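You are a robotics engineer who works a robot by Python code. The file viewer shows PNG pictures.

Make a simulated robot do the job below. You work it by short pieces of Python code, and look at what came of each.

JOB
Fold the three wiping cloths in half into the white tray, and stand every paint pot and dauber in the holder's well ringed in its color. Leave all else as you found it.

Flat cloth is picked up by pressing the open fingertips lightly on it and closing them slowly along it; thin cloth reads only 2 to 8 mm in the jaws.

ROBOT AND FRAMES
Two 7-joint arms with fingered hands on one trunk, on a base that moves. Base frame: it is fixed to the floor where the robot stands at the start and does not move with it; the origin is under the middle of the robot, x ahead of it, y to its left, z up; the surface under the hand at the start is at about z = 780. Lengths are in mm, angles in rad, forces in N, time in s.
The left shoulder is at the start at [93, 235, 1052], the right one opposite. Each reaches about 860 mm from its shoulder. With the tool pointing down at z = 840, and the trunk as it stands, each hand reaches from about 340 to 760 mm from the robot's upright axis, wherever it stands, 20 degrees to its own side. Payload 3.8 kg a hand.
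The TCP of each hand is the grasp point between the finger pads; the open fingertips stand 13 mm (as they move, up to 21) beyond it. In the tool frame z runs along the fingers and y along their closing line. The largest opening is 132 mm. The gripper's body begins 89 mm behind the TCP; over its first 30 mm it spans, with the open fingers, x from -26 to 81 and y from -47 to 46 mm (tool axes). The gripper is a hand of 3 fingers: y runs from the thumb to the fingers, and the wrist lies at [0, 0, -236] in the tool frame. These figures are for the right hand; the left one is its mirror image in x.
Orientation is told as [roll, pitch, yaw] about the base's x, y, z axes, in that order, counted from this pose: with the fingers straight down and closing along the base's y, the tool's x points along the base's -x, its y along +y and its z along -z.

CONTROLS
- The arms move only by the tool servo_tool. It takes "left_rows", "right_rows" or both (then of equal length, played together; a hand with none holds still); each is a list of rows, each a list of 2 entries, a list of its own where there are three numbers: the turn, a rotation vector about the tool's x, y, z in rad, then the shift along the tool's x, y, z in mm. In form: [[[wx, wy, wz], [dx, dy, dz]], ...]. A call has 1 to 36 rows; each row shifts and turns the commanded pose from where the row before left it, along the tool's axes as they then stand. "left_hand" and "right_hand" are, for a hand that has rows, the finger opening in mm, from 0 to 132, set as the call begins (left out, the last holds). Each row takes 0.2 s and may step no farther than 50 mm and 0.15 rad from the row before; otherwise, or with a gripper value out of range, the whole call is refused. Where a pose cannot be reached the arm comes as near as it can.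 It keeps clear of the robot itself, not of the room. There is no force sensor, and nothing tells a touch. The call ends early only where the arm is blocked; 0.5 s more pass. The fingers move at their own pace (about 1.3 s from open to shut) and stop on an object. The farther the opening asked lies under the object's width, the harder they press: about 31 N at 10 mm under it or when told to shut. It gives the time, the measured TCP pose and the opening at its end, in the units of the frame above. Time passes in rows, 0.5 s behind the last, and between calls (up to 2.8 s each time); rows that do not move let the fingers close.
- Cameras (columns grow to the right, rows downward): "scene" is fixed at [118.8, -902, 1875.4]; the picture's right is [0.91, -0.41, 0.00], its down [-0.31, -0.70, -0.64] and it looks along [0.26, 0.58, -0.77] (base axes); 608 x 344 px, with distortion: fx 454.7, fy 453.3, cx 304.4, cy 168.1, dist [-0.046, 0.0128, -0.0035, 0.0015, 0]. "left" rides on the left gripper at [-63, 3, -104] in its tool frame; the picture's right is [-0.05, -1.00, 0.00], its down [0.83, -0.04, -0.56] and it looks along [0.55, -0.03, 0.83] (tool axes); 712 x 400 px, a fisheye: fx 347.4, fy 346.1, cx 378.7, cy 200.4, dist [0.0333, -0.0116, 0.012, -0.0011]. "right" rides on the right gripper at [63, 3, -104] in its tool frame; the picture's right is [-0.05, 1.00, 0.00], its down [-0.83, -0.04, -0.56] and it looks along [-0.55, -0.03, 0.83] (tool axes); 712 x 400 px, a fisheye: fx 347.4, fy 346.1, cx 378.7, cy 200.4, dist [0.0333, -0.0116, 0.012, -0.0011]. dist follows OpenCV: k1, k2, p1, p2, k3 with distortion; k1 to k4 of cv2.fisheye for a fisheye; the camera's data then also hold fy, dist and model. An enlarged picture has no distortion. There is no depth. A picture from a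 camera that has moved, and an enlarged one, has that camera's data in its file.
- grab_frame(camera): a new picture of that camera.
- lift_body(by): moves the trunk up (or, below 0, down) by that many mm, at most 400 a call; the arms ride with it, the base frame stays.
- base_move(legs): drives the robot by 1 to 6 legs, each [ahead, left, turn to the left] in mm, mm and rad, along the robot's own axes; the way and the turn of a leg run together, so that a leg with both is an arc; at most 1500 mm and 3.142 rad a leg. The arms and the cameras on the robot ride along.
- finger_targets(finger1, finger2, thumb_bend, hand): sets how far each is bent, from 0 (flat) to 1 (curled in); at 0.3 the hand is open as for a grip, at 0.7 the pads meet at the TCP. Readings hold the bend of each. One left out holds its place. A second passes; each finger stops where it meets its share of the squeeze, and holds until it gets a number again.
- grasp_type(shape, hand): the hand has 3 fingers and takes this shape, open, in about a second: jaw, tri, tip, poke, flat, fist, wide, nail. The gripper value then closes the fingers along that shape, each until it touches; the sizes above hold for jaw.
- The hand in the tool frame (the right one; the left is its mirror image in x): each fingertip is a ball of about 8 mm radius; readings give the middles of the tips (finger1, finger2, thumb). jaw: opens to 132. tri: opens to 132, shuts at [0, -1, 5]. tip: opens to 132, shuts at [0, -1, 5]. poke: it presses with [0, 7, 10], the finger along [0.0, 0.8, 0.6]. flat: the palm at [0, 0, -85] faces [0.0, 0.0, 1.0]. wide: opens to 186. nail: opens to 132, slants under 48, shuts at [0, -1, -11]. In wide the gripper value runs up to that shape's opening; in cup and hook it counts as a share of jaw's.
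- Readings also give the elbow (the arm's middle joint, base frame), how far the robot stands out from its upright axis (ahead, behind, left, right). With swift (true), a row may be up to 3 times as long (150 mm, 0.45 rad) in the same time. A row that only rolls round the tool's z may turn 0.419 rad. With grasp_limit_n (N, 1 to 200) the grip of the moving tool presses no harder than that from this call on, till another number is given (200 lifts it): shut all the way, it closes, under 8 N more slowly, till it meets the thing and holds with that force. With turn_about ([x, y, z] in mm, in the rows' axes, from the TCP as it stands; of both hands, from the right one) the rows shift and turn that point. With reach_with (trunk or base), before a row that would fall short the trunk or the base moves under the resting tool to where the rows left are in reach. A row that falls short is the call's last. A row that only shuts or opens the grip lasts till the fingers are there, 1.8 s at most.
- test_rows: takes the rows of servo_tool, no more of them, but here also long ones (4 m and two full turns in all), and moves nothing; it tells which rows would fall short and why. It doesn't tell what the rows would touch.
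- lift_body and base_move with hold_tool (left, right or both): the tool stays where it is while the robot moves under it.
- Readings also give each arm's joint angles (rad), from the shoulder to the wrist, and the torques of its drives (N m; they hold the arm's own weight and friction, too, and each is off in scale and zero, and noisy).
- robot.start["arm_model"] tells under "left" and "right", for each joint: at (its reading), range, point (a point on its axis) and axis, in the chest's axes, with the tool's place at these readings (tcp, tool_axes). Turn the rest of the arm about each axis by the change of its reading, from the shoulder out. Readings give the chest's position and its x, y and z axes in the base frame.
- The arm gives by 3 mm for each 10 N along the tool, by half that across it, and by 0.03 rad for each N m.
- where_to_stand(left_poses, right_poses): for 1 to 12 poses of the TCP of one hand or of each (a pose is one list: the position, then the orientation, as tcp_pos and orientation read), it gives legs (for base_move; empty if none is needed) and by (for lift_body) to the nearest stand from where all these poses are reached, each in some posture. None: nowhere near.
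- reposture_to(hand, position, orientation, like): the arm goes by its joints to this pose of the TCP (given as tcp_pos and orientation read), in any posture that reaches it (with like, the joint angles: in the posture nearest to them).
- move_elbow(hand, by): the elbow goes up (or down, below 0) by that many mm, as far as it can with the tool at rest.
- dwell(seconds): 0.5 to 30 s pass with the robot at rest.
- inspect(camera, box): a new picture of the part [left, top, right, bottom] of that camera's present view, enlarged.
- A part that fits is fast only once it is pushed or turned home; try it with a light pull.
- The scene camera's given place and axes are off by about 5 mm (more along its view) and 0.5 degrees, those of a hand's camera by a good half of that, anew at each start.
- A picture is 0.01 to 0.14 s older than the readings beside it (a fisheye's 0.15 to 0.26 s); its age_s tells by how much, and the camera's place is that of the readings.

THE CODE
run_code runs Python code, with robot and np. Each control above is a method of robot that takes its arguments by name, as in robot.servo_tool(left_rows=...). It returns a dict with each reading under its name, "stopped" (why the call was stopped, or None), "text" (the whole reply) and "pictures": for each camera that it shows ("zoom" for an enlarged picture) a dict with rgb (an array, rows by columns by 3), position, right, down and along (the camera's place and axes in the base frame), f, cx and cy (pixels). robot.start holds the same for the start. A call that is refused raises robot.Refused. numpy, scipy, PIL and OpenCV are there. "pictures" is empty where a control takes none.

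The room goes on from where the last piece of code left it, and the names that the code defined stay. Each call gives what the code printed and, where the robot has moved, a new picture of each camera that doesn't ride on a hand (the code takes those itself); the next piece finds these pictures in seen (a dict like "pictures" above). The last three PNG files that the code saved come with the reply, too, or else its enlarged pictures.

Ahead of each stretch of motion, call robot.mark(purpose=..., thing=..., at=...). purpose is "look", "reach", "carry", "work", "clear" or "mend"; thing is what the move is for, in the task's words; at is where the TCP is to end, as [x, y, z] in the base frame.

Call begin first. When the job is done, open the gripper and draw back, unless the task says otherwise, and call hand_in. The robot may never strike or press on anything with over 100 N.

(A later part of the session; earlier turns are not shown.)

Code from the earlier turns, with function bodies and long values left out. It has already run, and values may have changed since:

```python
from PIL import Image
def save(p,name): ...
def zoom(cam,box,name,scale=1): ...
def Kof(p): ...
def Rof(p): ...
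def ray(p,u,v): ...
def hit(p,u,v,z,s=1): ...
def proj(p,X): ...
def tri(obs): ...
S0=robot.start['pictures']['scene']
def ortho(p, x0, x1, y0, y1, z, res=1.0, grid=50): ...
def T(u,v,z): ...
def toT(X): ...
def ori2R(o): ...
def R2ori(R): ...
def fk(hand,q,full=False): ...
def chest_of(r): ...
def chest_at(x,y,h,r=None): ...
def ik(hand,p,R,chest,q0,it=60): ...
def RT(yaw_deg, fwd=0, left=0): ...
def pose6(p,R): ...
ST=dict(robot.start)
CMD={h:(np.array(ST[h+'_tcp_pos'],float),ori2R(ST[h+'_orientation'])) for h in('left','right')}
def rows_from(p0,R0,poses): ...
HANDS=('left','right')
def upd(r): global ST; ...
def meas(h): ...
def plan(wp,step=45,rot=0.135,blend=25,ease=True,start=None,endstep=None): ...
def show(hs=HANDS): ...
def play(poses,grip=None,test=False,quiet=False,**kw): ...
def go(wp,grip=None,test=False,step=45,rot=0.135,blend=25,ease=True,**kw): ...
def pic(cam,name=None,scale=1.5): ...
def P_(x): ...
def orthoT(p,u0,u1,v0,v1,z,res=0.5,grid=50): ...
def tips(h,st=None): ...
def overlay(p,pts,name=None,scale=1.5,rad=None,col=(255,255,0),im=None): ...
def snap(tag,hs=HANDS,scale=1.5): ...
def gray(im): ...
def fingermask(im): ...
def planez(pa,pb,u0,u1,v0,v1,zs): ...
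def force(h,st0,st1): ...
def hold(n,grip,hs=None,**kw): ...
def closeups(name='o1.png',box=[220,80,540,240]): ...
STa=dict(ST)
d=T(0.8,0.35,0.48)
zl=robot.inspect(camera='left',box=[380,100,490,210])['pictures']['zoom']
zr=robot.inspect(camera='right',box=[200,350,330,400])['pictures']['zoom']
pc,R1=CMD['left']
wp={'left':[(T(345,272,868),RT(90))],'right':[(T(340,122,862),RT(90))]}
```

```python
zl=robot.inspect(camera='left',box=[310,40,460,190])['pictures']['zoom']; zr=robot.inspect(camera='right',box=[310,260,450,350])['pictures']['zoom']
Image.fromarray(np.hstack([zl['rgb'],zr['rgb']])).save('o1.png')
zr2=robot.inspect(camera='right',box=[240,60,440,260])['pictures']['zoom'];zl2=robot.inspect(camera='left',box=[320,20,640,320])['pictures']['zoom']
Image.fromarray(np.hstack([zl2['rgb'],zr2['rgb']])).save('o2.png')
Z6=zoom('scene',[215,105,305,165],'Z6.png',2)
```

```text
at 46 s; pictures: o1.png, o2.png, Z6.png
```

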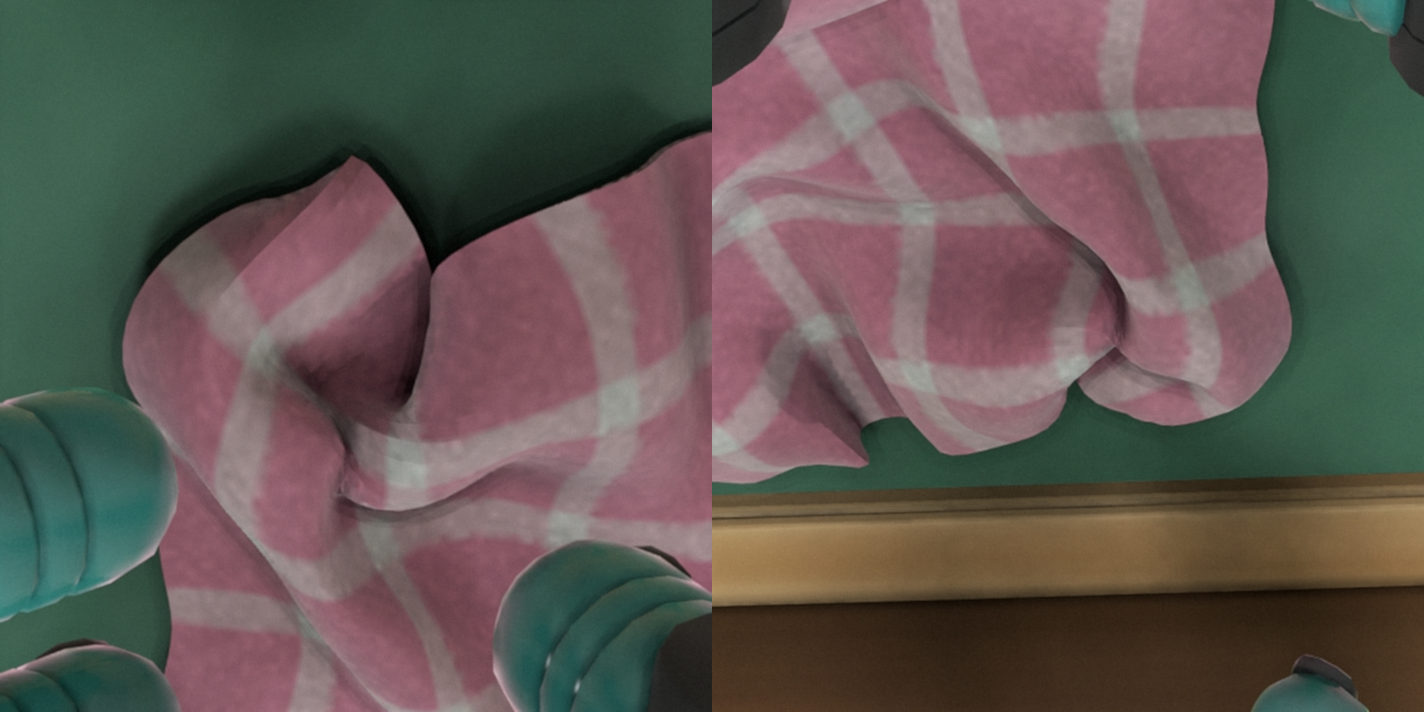

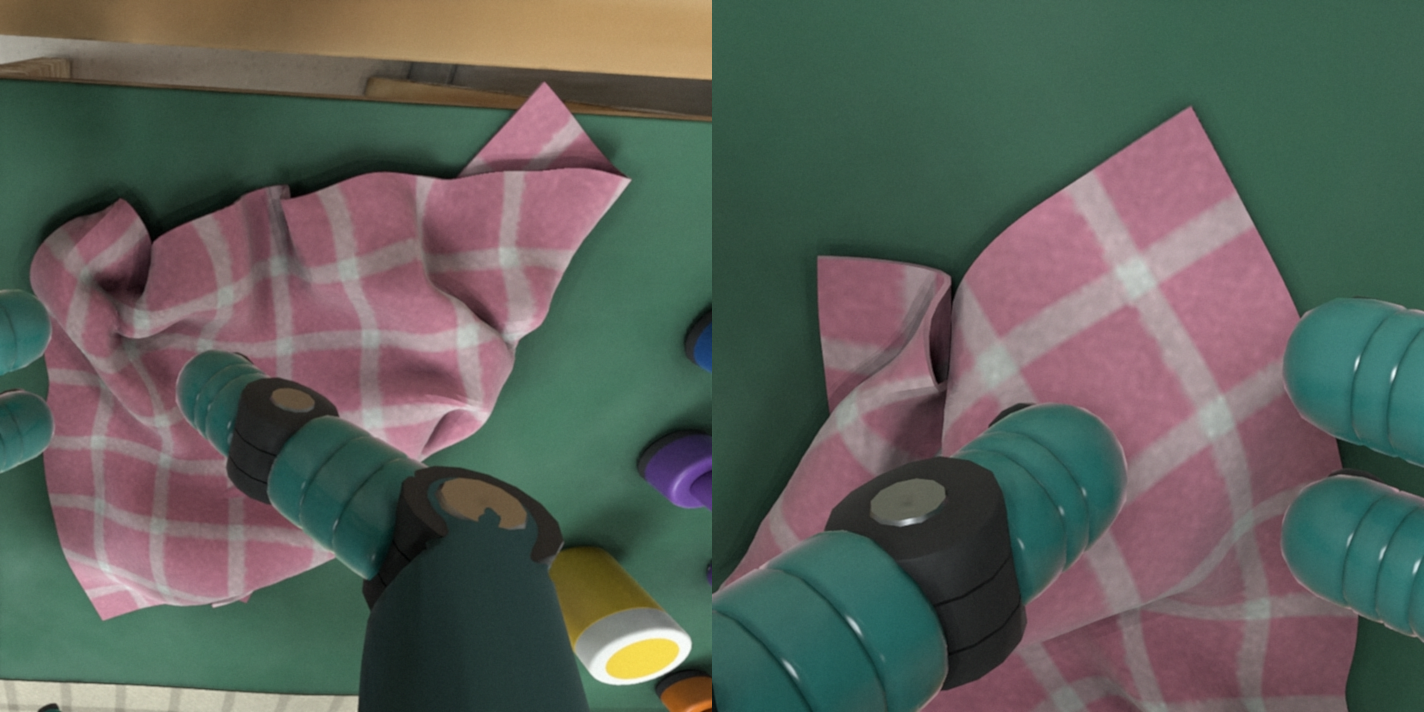

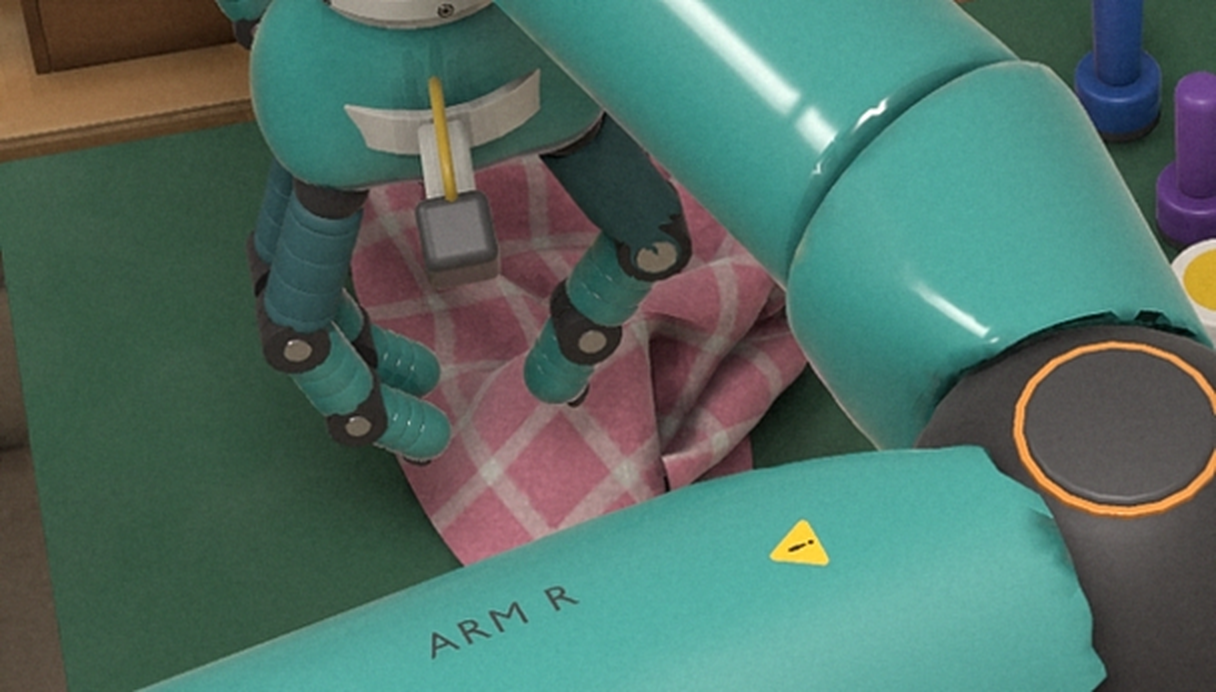

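```python
print('dome',P_(tri([(zl,262,350),(zr,500,385)])),P_(tri([(zl,405,470),(zr,365,360)])))
for z in (785,792): print(z,[toT(hit(zl,*uv,z)) for uv in [(262,350),(125,350),(352,157),(410,400),(405,470)]])
print([toT(hit(zr2,*uv,776)) for uv in [(480,106),(590,330),(300,230),(420,275)]])
wp={'left':[(T(334,273,825),RT(90,-1)),(T(334,273,796),RT(90,-1))],'right':[(T(353,140,822),RT(116,-1)),(T(353,140,793.8),RT(116,-1))]}
P=plan(wp,step=[22,11],blend=8)
if play(P,test=True):
    STa=dict(ST)
    r=play(P,{'left':20,'right':22})
    print(force('left',STa,ST),force('right',STa,ST))
    s22=snap('22'); closeups();
```

```text
dome (array([330.4, 276.1, 798.1]), [4.9, 4.9]) (array([349.6, 264.1, 802.5]), [3.4, 3.4])
785 [array([335. , 271.9, 785. ]), array([317.6, 271. , 785. ]), array([344.9, 295.7, 785. ]), array([354.3, 266.3, 785. ]), array([354.4, 256.6, 785. ])]
792 [array([335.2, 274.3, 792. ]), array([318.5, 273.4, 792. ]), array([344.7, 297.2, 792. ]), array([353.7, 268.9, 792. ]), array([353.9, 259.6, 792. ])]
[array([344. , 106.4, 776. ]), array([326.2, 147.2, 776. ]), array([376.6, 125.7, 776. ]), array([356.4, 135. , 776. ])]
8 rows: every row is in reach
left uvz [333.9 272.7 797.2] err [-0.1 -0.3  1.2] rot err [-0.003, -0.003, 0.001] w 21.1 q [1.7, 1.41, -1.2, 2.36, -1.58, 1.46, 1.18] elb [ 198.   535.1 1067.1]
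right uvz [353.5 140.5 795.7] err [0.5 0.5 1.9] rot err [0.002, -0.009, 0.002] w 21.6 q [1.93, 0.47, -1.26, 1.86, 1.48, -1.62, -1.61] elb [ 448.9 -144.6 1017.1]
clock 48.0 chest [46.1, -0.1, 1050.1] base [3.5, 1.0, -0.001] stopped None
(array([ 3.4, -1. ,  0.5]), [-1.44, 0.71, -0.8, 1.48, -0.02, -0.13, 0.07]) (array([1.5, 2.7, 4.1]), [-1.68, 0.13, -2.3, 1.08, 0.21, 0.1, 0.01])
at 48 s; pictures: scene, l_22.png, r_22.png, o1.png
```

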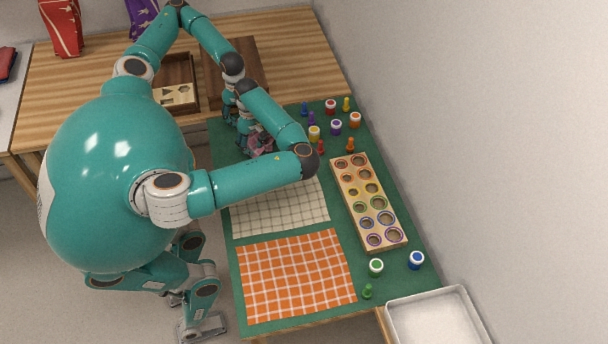

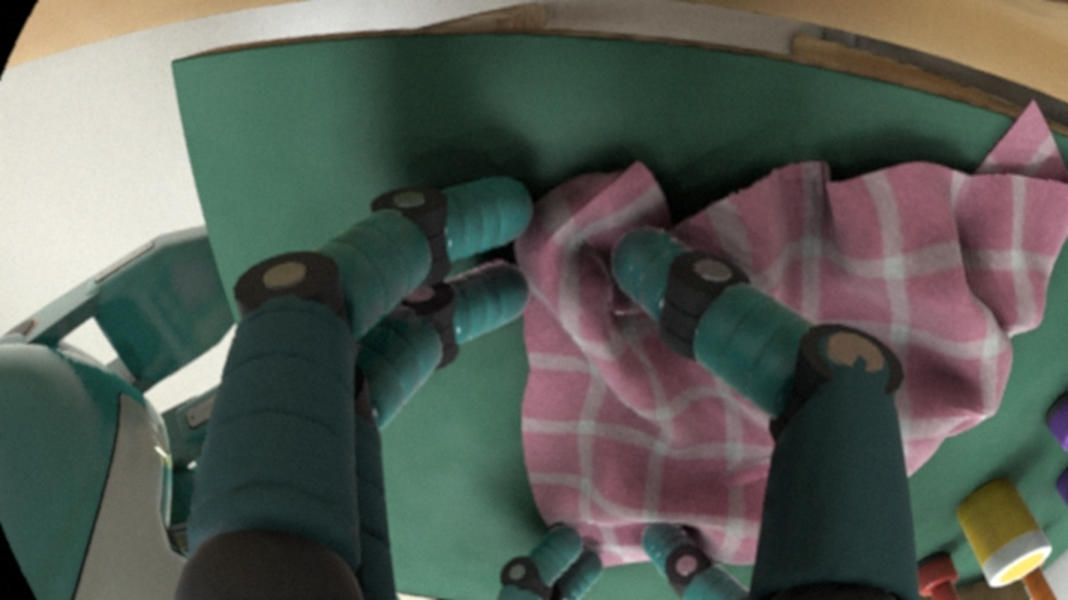

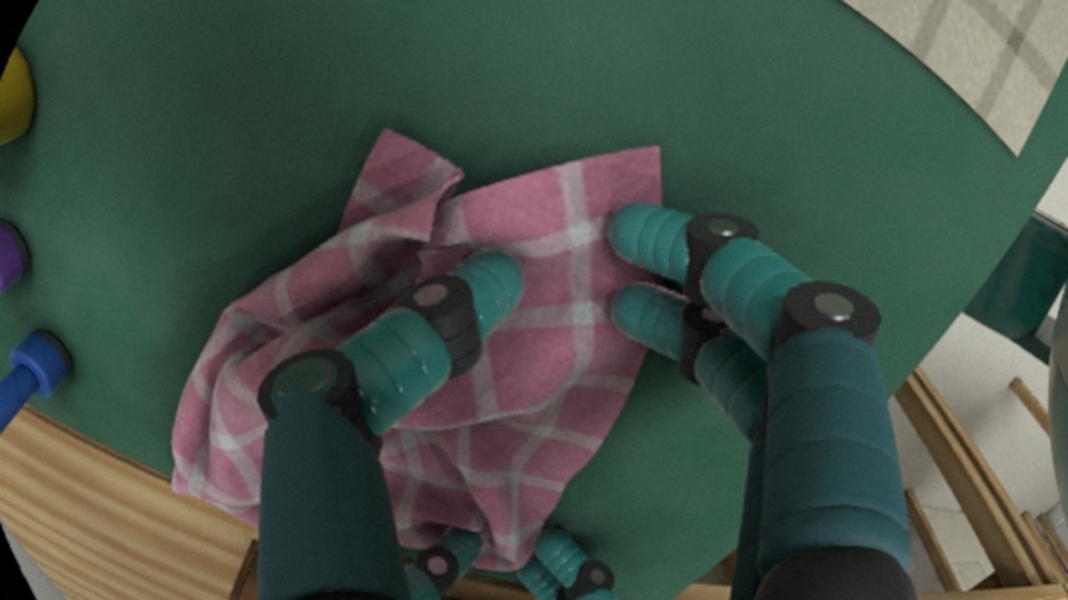

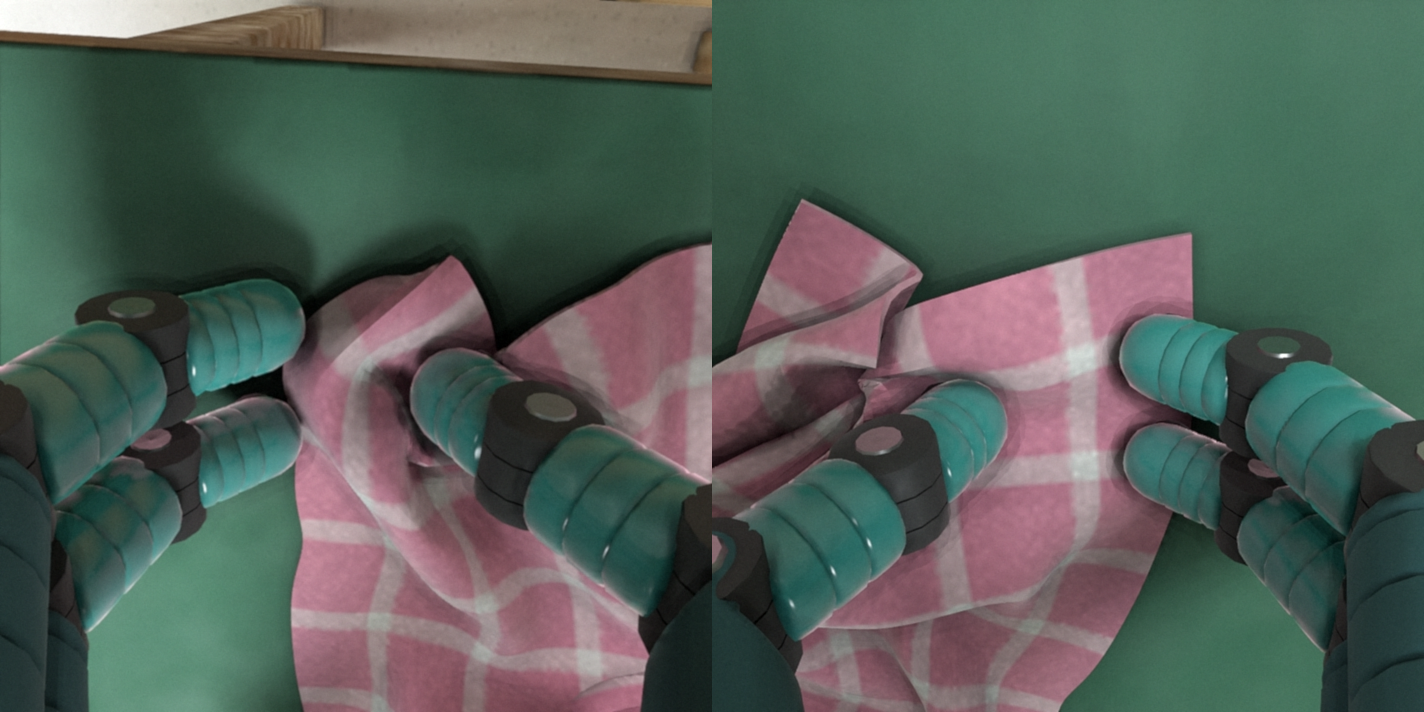

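```python
robot.mark(purpose='work',thing='pink wiping cloth',at=T(353,140,795).tolist())
CM={'left':[(T(334,273,797.8),RT(90,-1))]*8,'right':[(T(353,140,794.9),RT(116,-1))]*8}
r=play(CM,{'left':0,'right':0},grasp_limit_n=7)
for h in HANDS: print(h,force(h,STa,ST),ST[h+'_fingertips'],ST[h+'_bend'])
s23=snap('23'); closeups();
```

```text
left uvz [333.8 272.1 798.1] err [-0.2 -0.9  0.3] rot err [-0.002, -0.001, 0.001] w 0.0 q [1.7, 1.41, -1.19, 2.36, -1.58, 1.47, 1.18] elb [ 198.   535.1 1067.1]
right uvz [352.8 140.  794.7] err [-0.2  0.  -0.2] rot err [0.001, -0.006, 0.002] w 0.0 q [1.93, 0.47, -1.26, 1.86, 1.48, -1.62, -1.61] elb [ 448.5 -143.6 1017.1]
clock 50.1 chest [46.4, 0.1, 1050.0] base [3.5, 1.0, -0.001] stopped None
left (array([ 3.5, -1. , -0.7]), [-1.11, 0.65, -0.48, 1.32, 0.22, 0.1, 0.06]) [[-12.0, 6.3, 7.0], [12.0, 6.9, 5.9], [0.5, -6.8, 6.1]] [0.7, 0.7, 0.7]
right (array([1.3, 0.7, 1.4]), [-0.39, -0.59, -1.02, 0.7, -0.13, -0.11, 0.07]) [[12.4, 1.9, 4.9], [-12.0, -0.2, 4.6], [-0.2, -11.3, 3.2]] [0.72, 0.73, 0.68]
at 50 s; pictures: scene, l_23.png, r_23.png, o1.png
```

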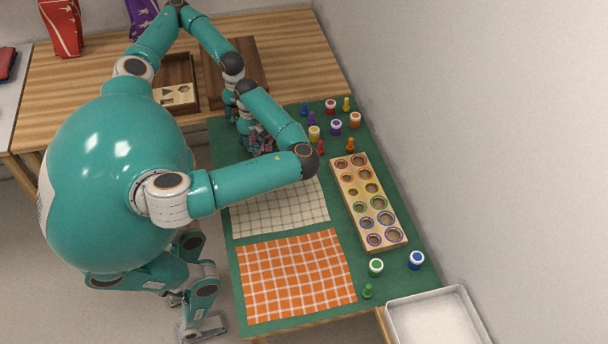

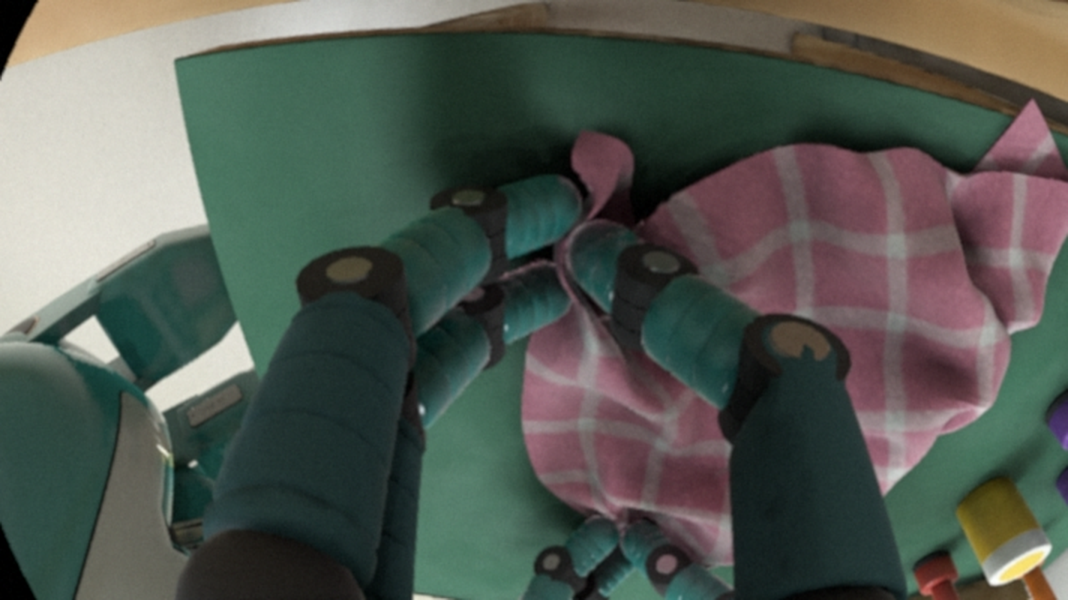

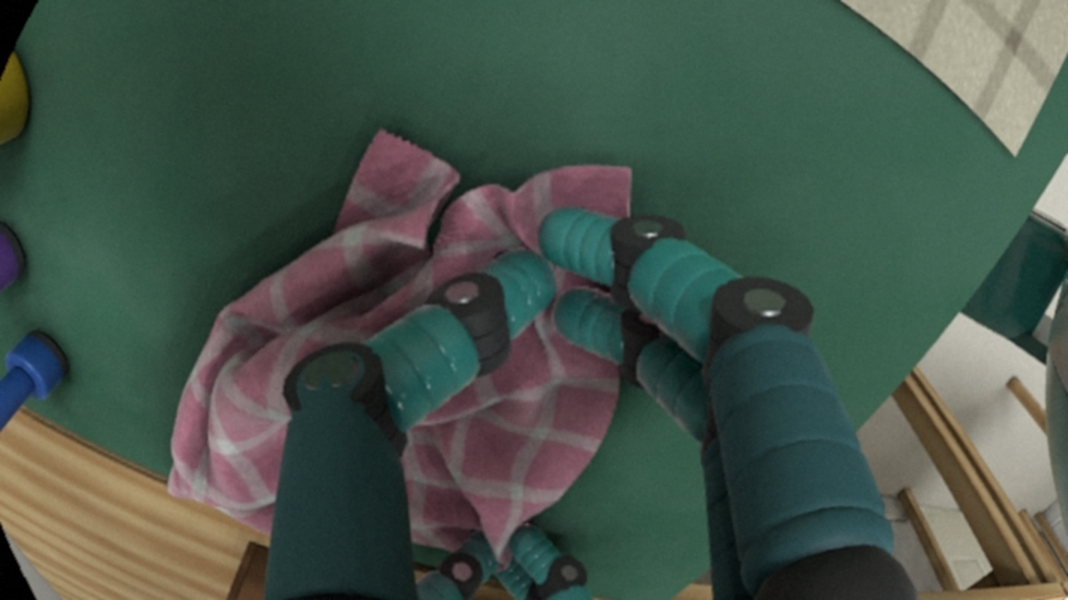

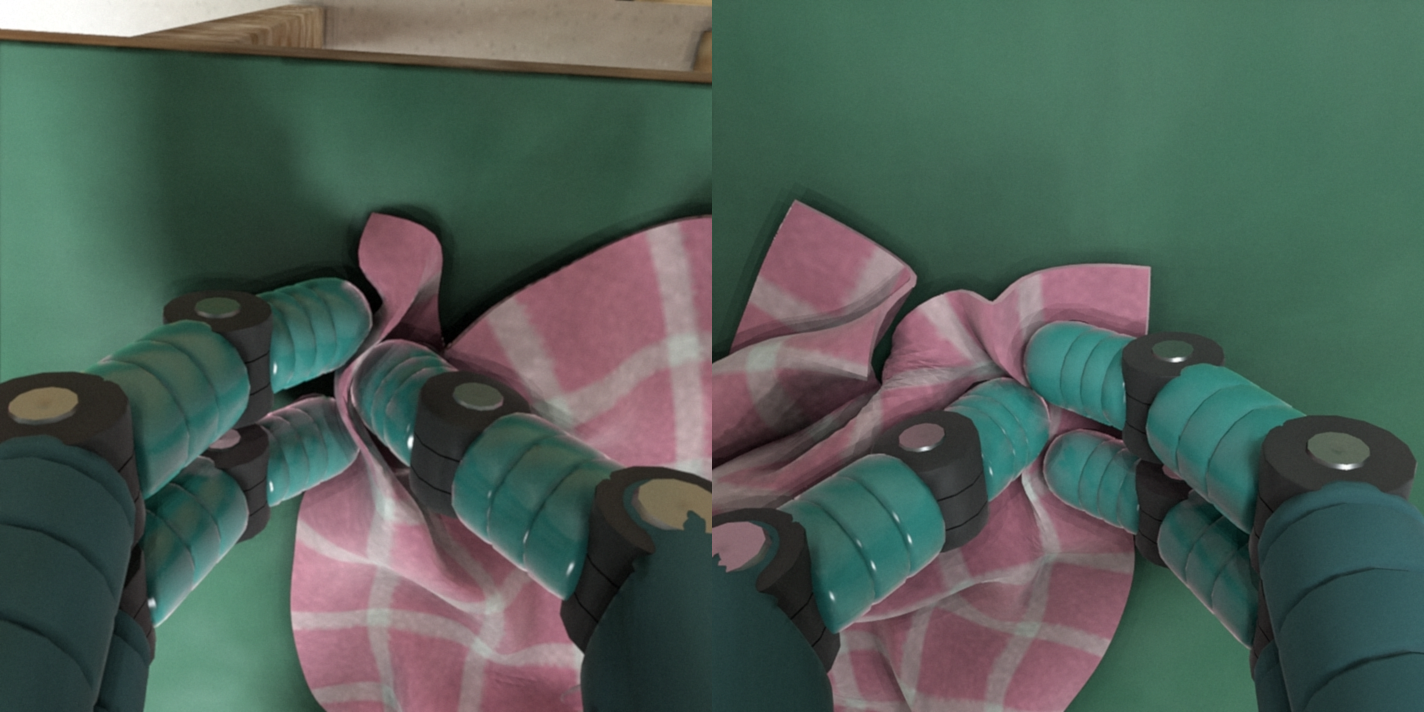

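```python
robot.mark(purpose='carry',thing='pink wiping cloth',at=T(420,112,1130).tolist())
r=go({'left':[(T(336,273,815),RT(90)),(T(350,273,862),RT(90))],'right':[(T(353,140,812),RT(114)),(T(352,128,860),RT(98))]},step=[12,22],blend=8)
for h in HANDS: print(h,ST[h+'_fingertips'],ST[h+'_bend'])
s24=snap('24'); closeups('o1.png',[280,280,460,400]);
```

```text
left uvz [349.1 272.5 862.8] err [-0.9 -0.5  0.8] rot err [0.002, -0.0, 0.0] w 0.0 q [1.85, 1.43, -1.13, 2.31, -1.4, 1.56, 1.15] elb [ 199.5  531.2 1097.1]
right uvz [351.7 128.3 859.7] err [-0.3  0.3 -0.3] rot err [-0.001, -0.002, 0.003] w 0.0 q [2.03, 0.52, -1.16, 1.91, 1.61, -1.7, -1.26] elb [ 452.9 -149.9 1054.9]
clock 51.7 chest [46.8, -0.2, 1048.6] base [3.5, 1.0, -0.001] stopped None
left [[-12.1, 6.9, 7.2], [12.0, 6.9, 5.9], [0.5, -6.8, 6.1]] [0.7, 0.7, 0.7]
right [[12.1, 2.5, 5.9], [-12.6, 0.5, 2.7], [0.1, -9.1, 3.7]] [0.72, 0.73, 0.69]
at 53 s; pictures: scene, l_24.png, r_24.png, o1.png
```

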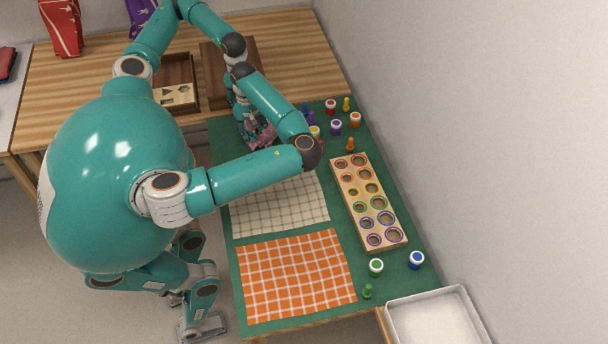

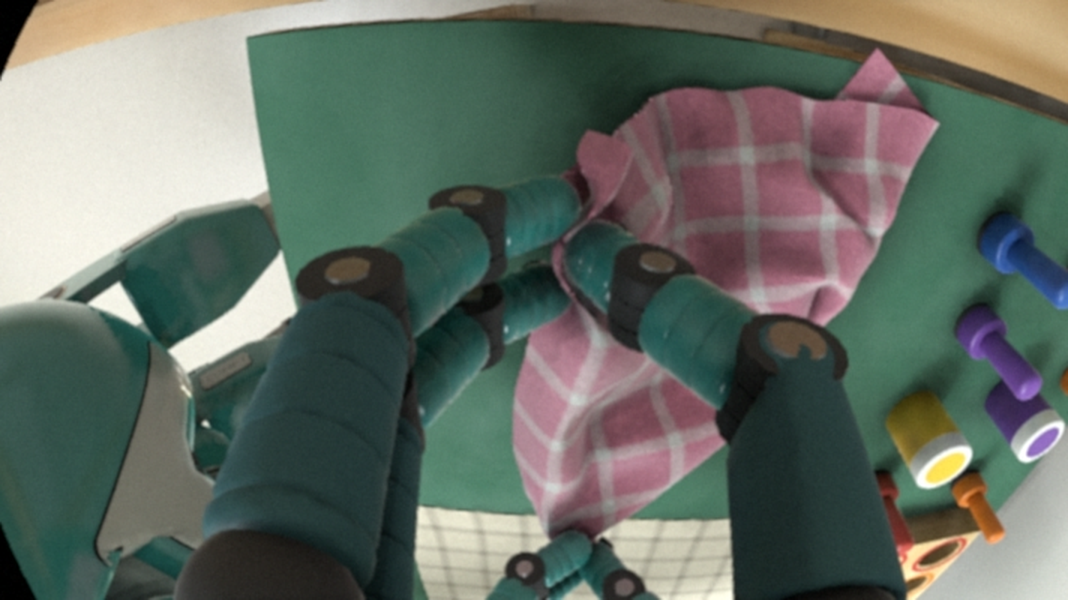

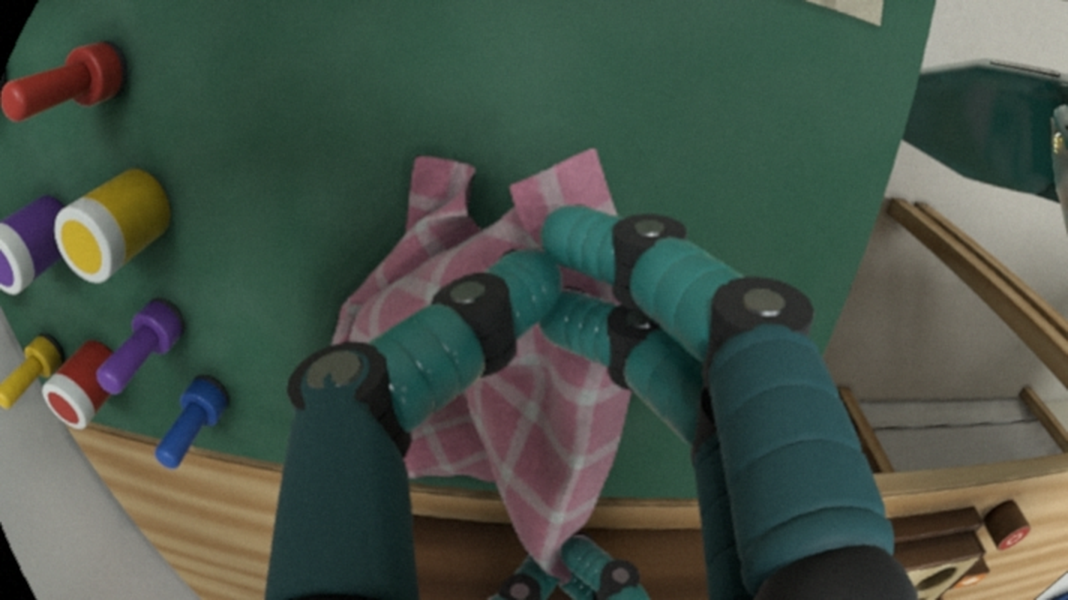

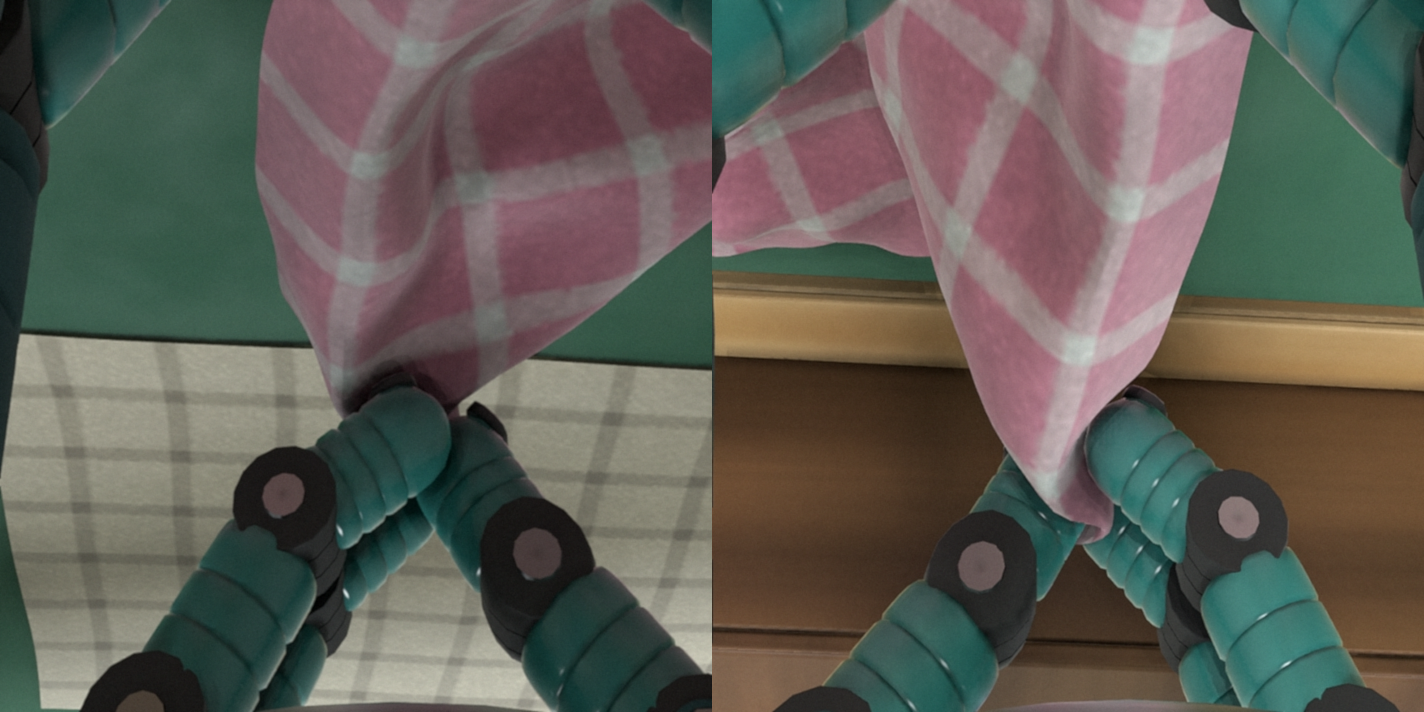

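```python
wp={'left':[(T(385,274,960),RT(90,8)),(T(425,274,1145),RT(90,35))],'right':[(T(385,114,958),RT(90,8)),(T(425,108,1143),RT(90,35))]}
P=plan(wp,step=30,blend=40)
if play(P,test=True):
    r=play(P)
    s25=snap('25'); Z6=zoom('scene',[200,20,380,180],'Z6.png',2)
```

```text
12 rows: every row is in reach
left uvz [ 425.   273.7 1146.4] err [ 0.  -0.3  1.4] rot err [-0.003, -0.003, 0.003] w 0.0 q [2.32, 1.43, -0.83, 2.07, -1.4, 1.78, 1.05] elb [ 189.3  509.9 1186. ]
right uvz [ 425.1  107.4 1143.2] err [ 0.1 -0.6  0.2] rot err [0.001, -0.002, 0.003] w 0.0 q [2.74, 0.7, -1.24, 1.74, 1.71, -1.88, -1.34] elb [ 372.3 -175.  1280.1]
clock 55.4 chest [46.8, -0.2, 1049.0] base [3.5, 1.0, -0.001] stopped None
at 57 s; pictures: scene, l_25.png, r_25.png, Z6.png
```

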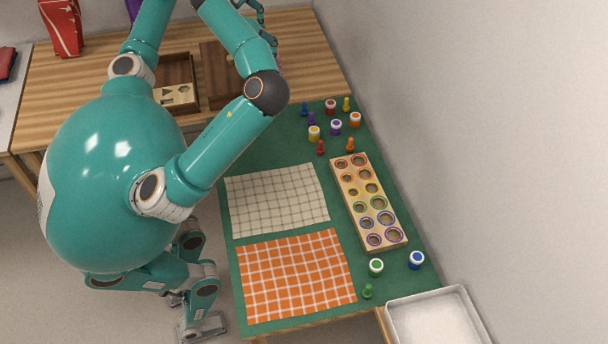

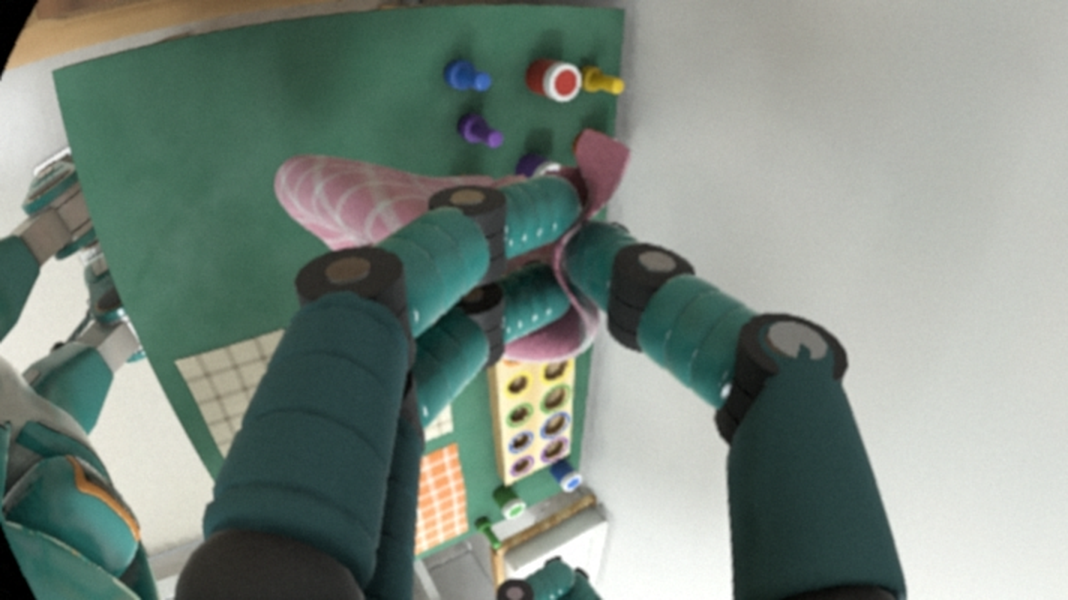

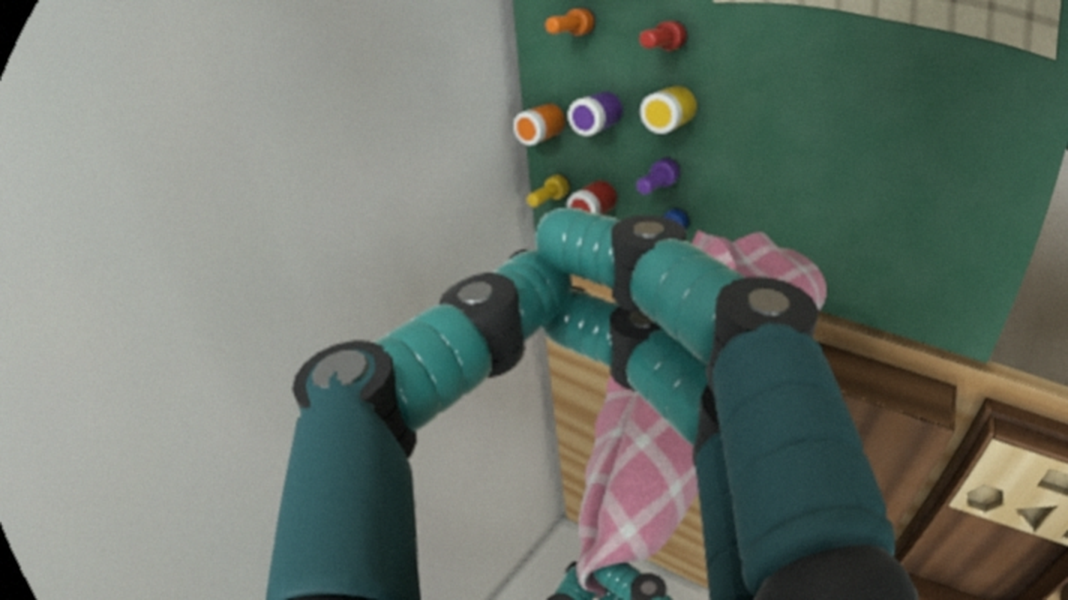

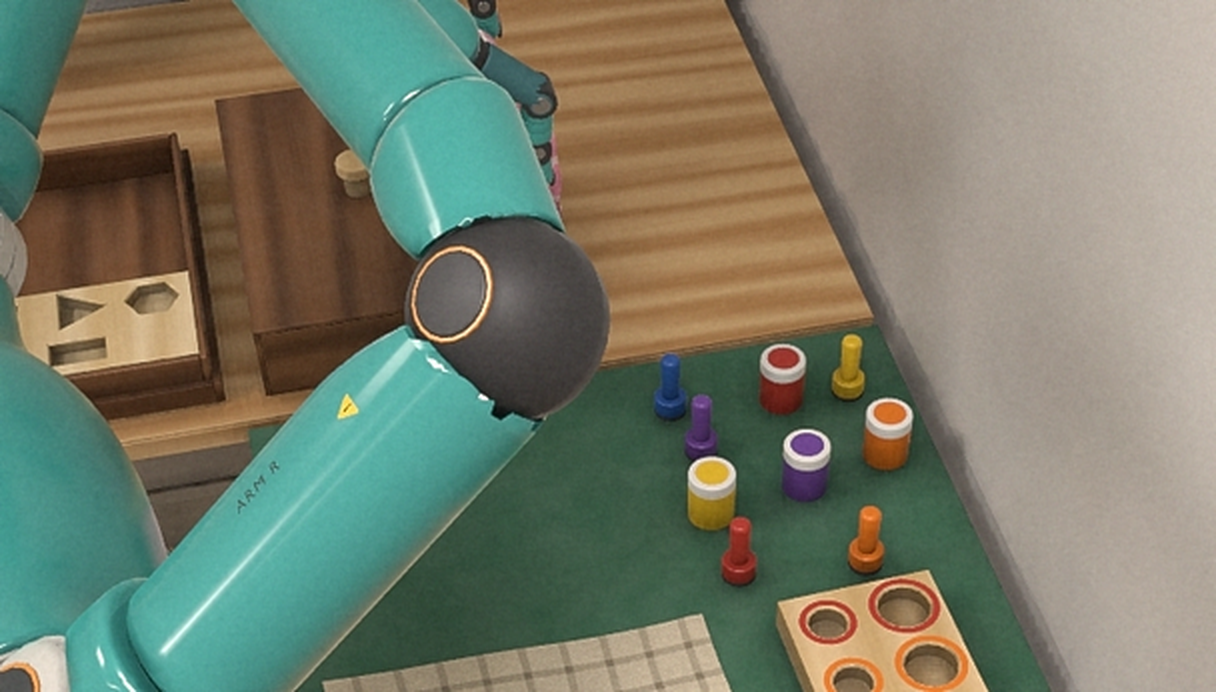

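```python
zr=robot.inspect(camera='right',box=[360,130,600,400])['pictures']['zoom']; zl=robot.inspect(camera='left',box=[170,60,440,270])['pictures']['zoom']
Image.fromarray(np.hstack([zl['rgb'],zr['rgb']])).save('o1.png')
print(proj(S0,[T(430,270,z) for z in (1135,930,800)]))
```

```text
[[262.2  27.7]
 [266.7  83.6]
 [269.1 113.2]]
at 60 s; pictures: o1.png
```

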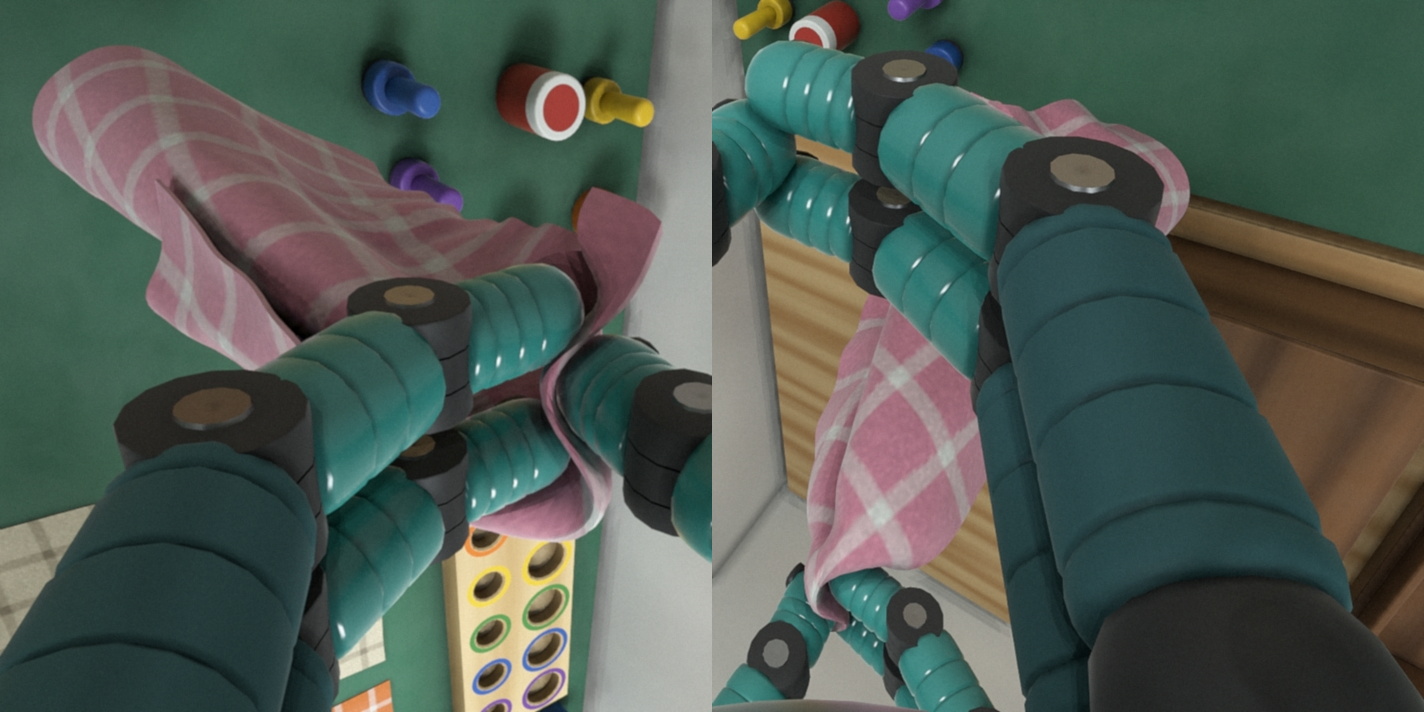

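```python
print([toT(hit(zl,157,179,z)) for z in (950,930,910)],[toT(hit(zl,146,297,z)) for z in (990,970,950)])
robot.mark(purpose='mend',thing='pink wiping cloth',at=T(410,240,940).tolist())
wp={'right':[(T(410,150,965),RT(90,0,50))]}
P=plan(wp,step=35)
if play(P,test=True):
    r=play(P,{'right':56})
    s26=snap('26'); Z6=zoom('scene',[210,10,330,130],'Z6.png',2)
```

```text
[array([405.1, 264.9, 950. ]), array([408.4, 259.8, 930. ]), array([411.6, 254.6, 910. ])] [array([389. , 243.5, 990. ]), array([391.4, 235.7, 970. ]), array([393.8, 227.8, 950. ])]
10 rows: every row is in reach
right uvz [410.3 149.3 965.3] err [ 0.3 -0.7  0.3] rot err [0.003, -0.001, 0.001] w 55.7 q [1.9, 1.06, -1.05, 2.19, 1.53, -0.85, -1.32] elb [ 438.  -326.7 1071.9]
clock 63.0 chest [46.8, -0.3, 1048.7] base [3.5, 1.0, -0.001] stopped None
at 63 s; pictures: scene, l_26.png, r_26.png, Z6.png
```

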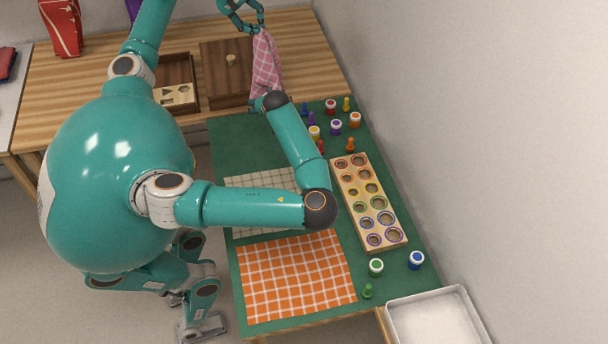

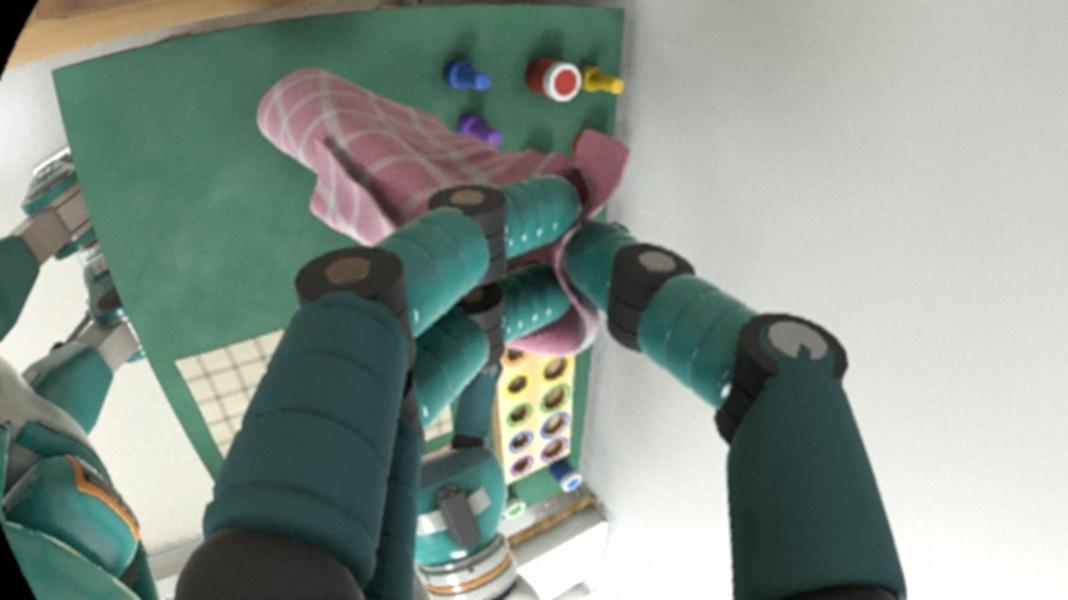

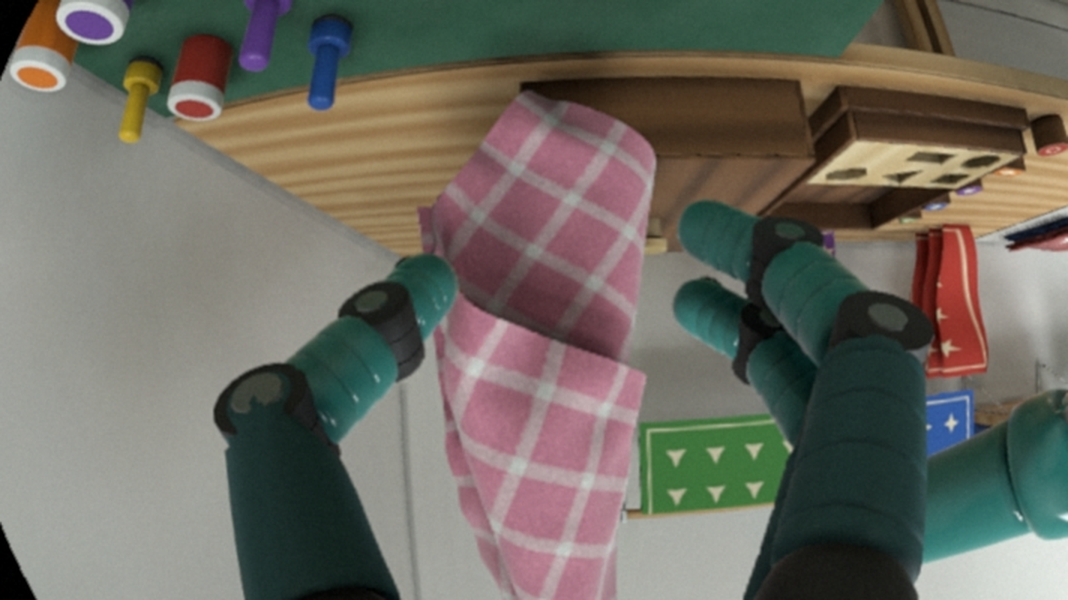

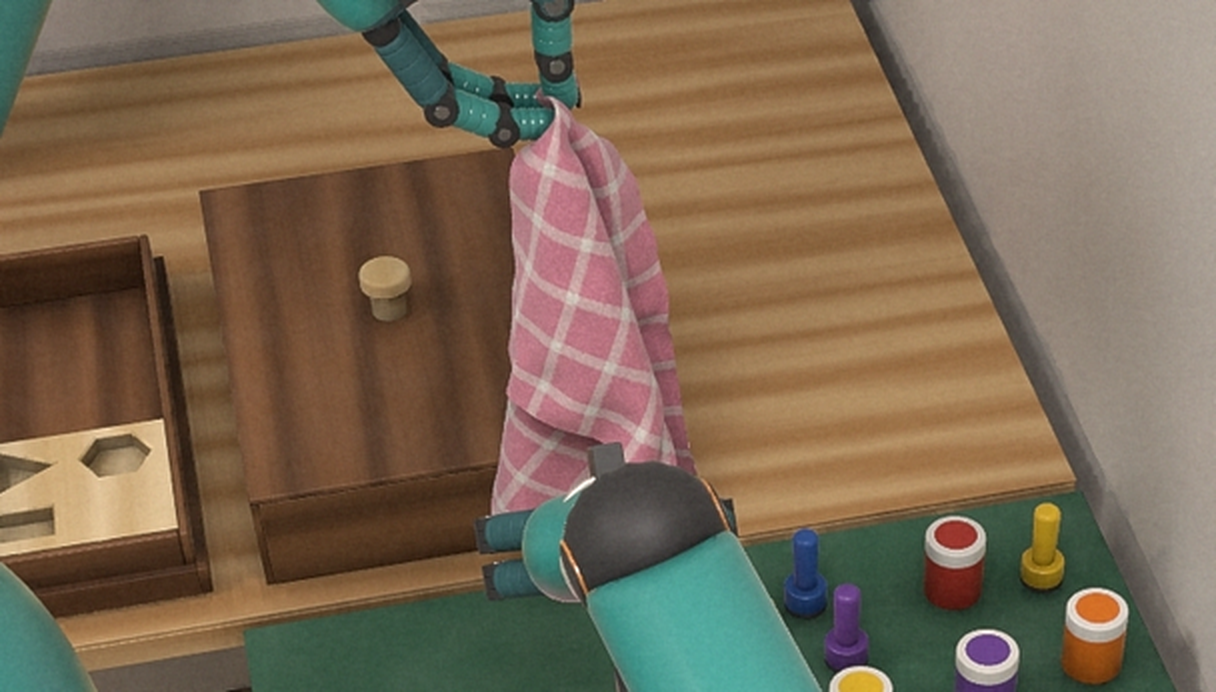

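```python
l26,r26=s26['left'],s26['right']
zr=robot.inspect(camera='right',box=[270,150,470,400])['pictures']['zoom']; zl=robot.inspect(camera='left',box=[170,50,300,180])['pictures']['zoom']
Image.fromarray(np.hstack([zl['rgb'],zr['rgb']])).save('o1.png')
print('corner r+l',P_(tri([(r26,646,375,1.5),(l26,310,207,1.5)])),'r+scene',P_(tri([(r26,646,375,1.5),(Z6,507,397,2)])))
print('x1',P_(tri([(r26,606,413,1.5),(Z6,538,390,2)])),'x2',P_(tri([(r26,548,388,1.5),(Z6,590,410,2)])),'x3',P_(tri([(r26,476,366,1.5),(Z6,648,440,2)])))
print('tip',P_(tri([(r26,459,294,1.5),(l26,321,140,1.5)])), 'bottom',P_(tri([(r26,528,90,1.5),(l26,315,70,1.5)])))
```

```text
corner r+l (array([384.9, 243.5, 992.1]), [1.7, 1.7]) r+scene (array([383.2, 230.3, 991.1]), [1.7, 1.7])
x1 (array([ 399.1,  216.5, 1003.6]), [2.3, 2.3]) x2 (array([421.4, 205.9, 993.6]), [0.5, 0.5]) x3 (array([445. , 186.3, 984.9]), [3.6, 3.6])
tip (array([432.7, 254.9, 948.3]), [29.9, 29.9]) bottom (array([427.2, 285.7, 836.6]), [5.6, 5.6])
at 63 s; pictures: o1.png
```

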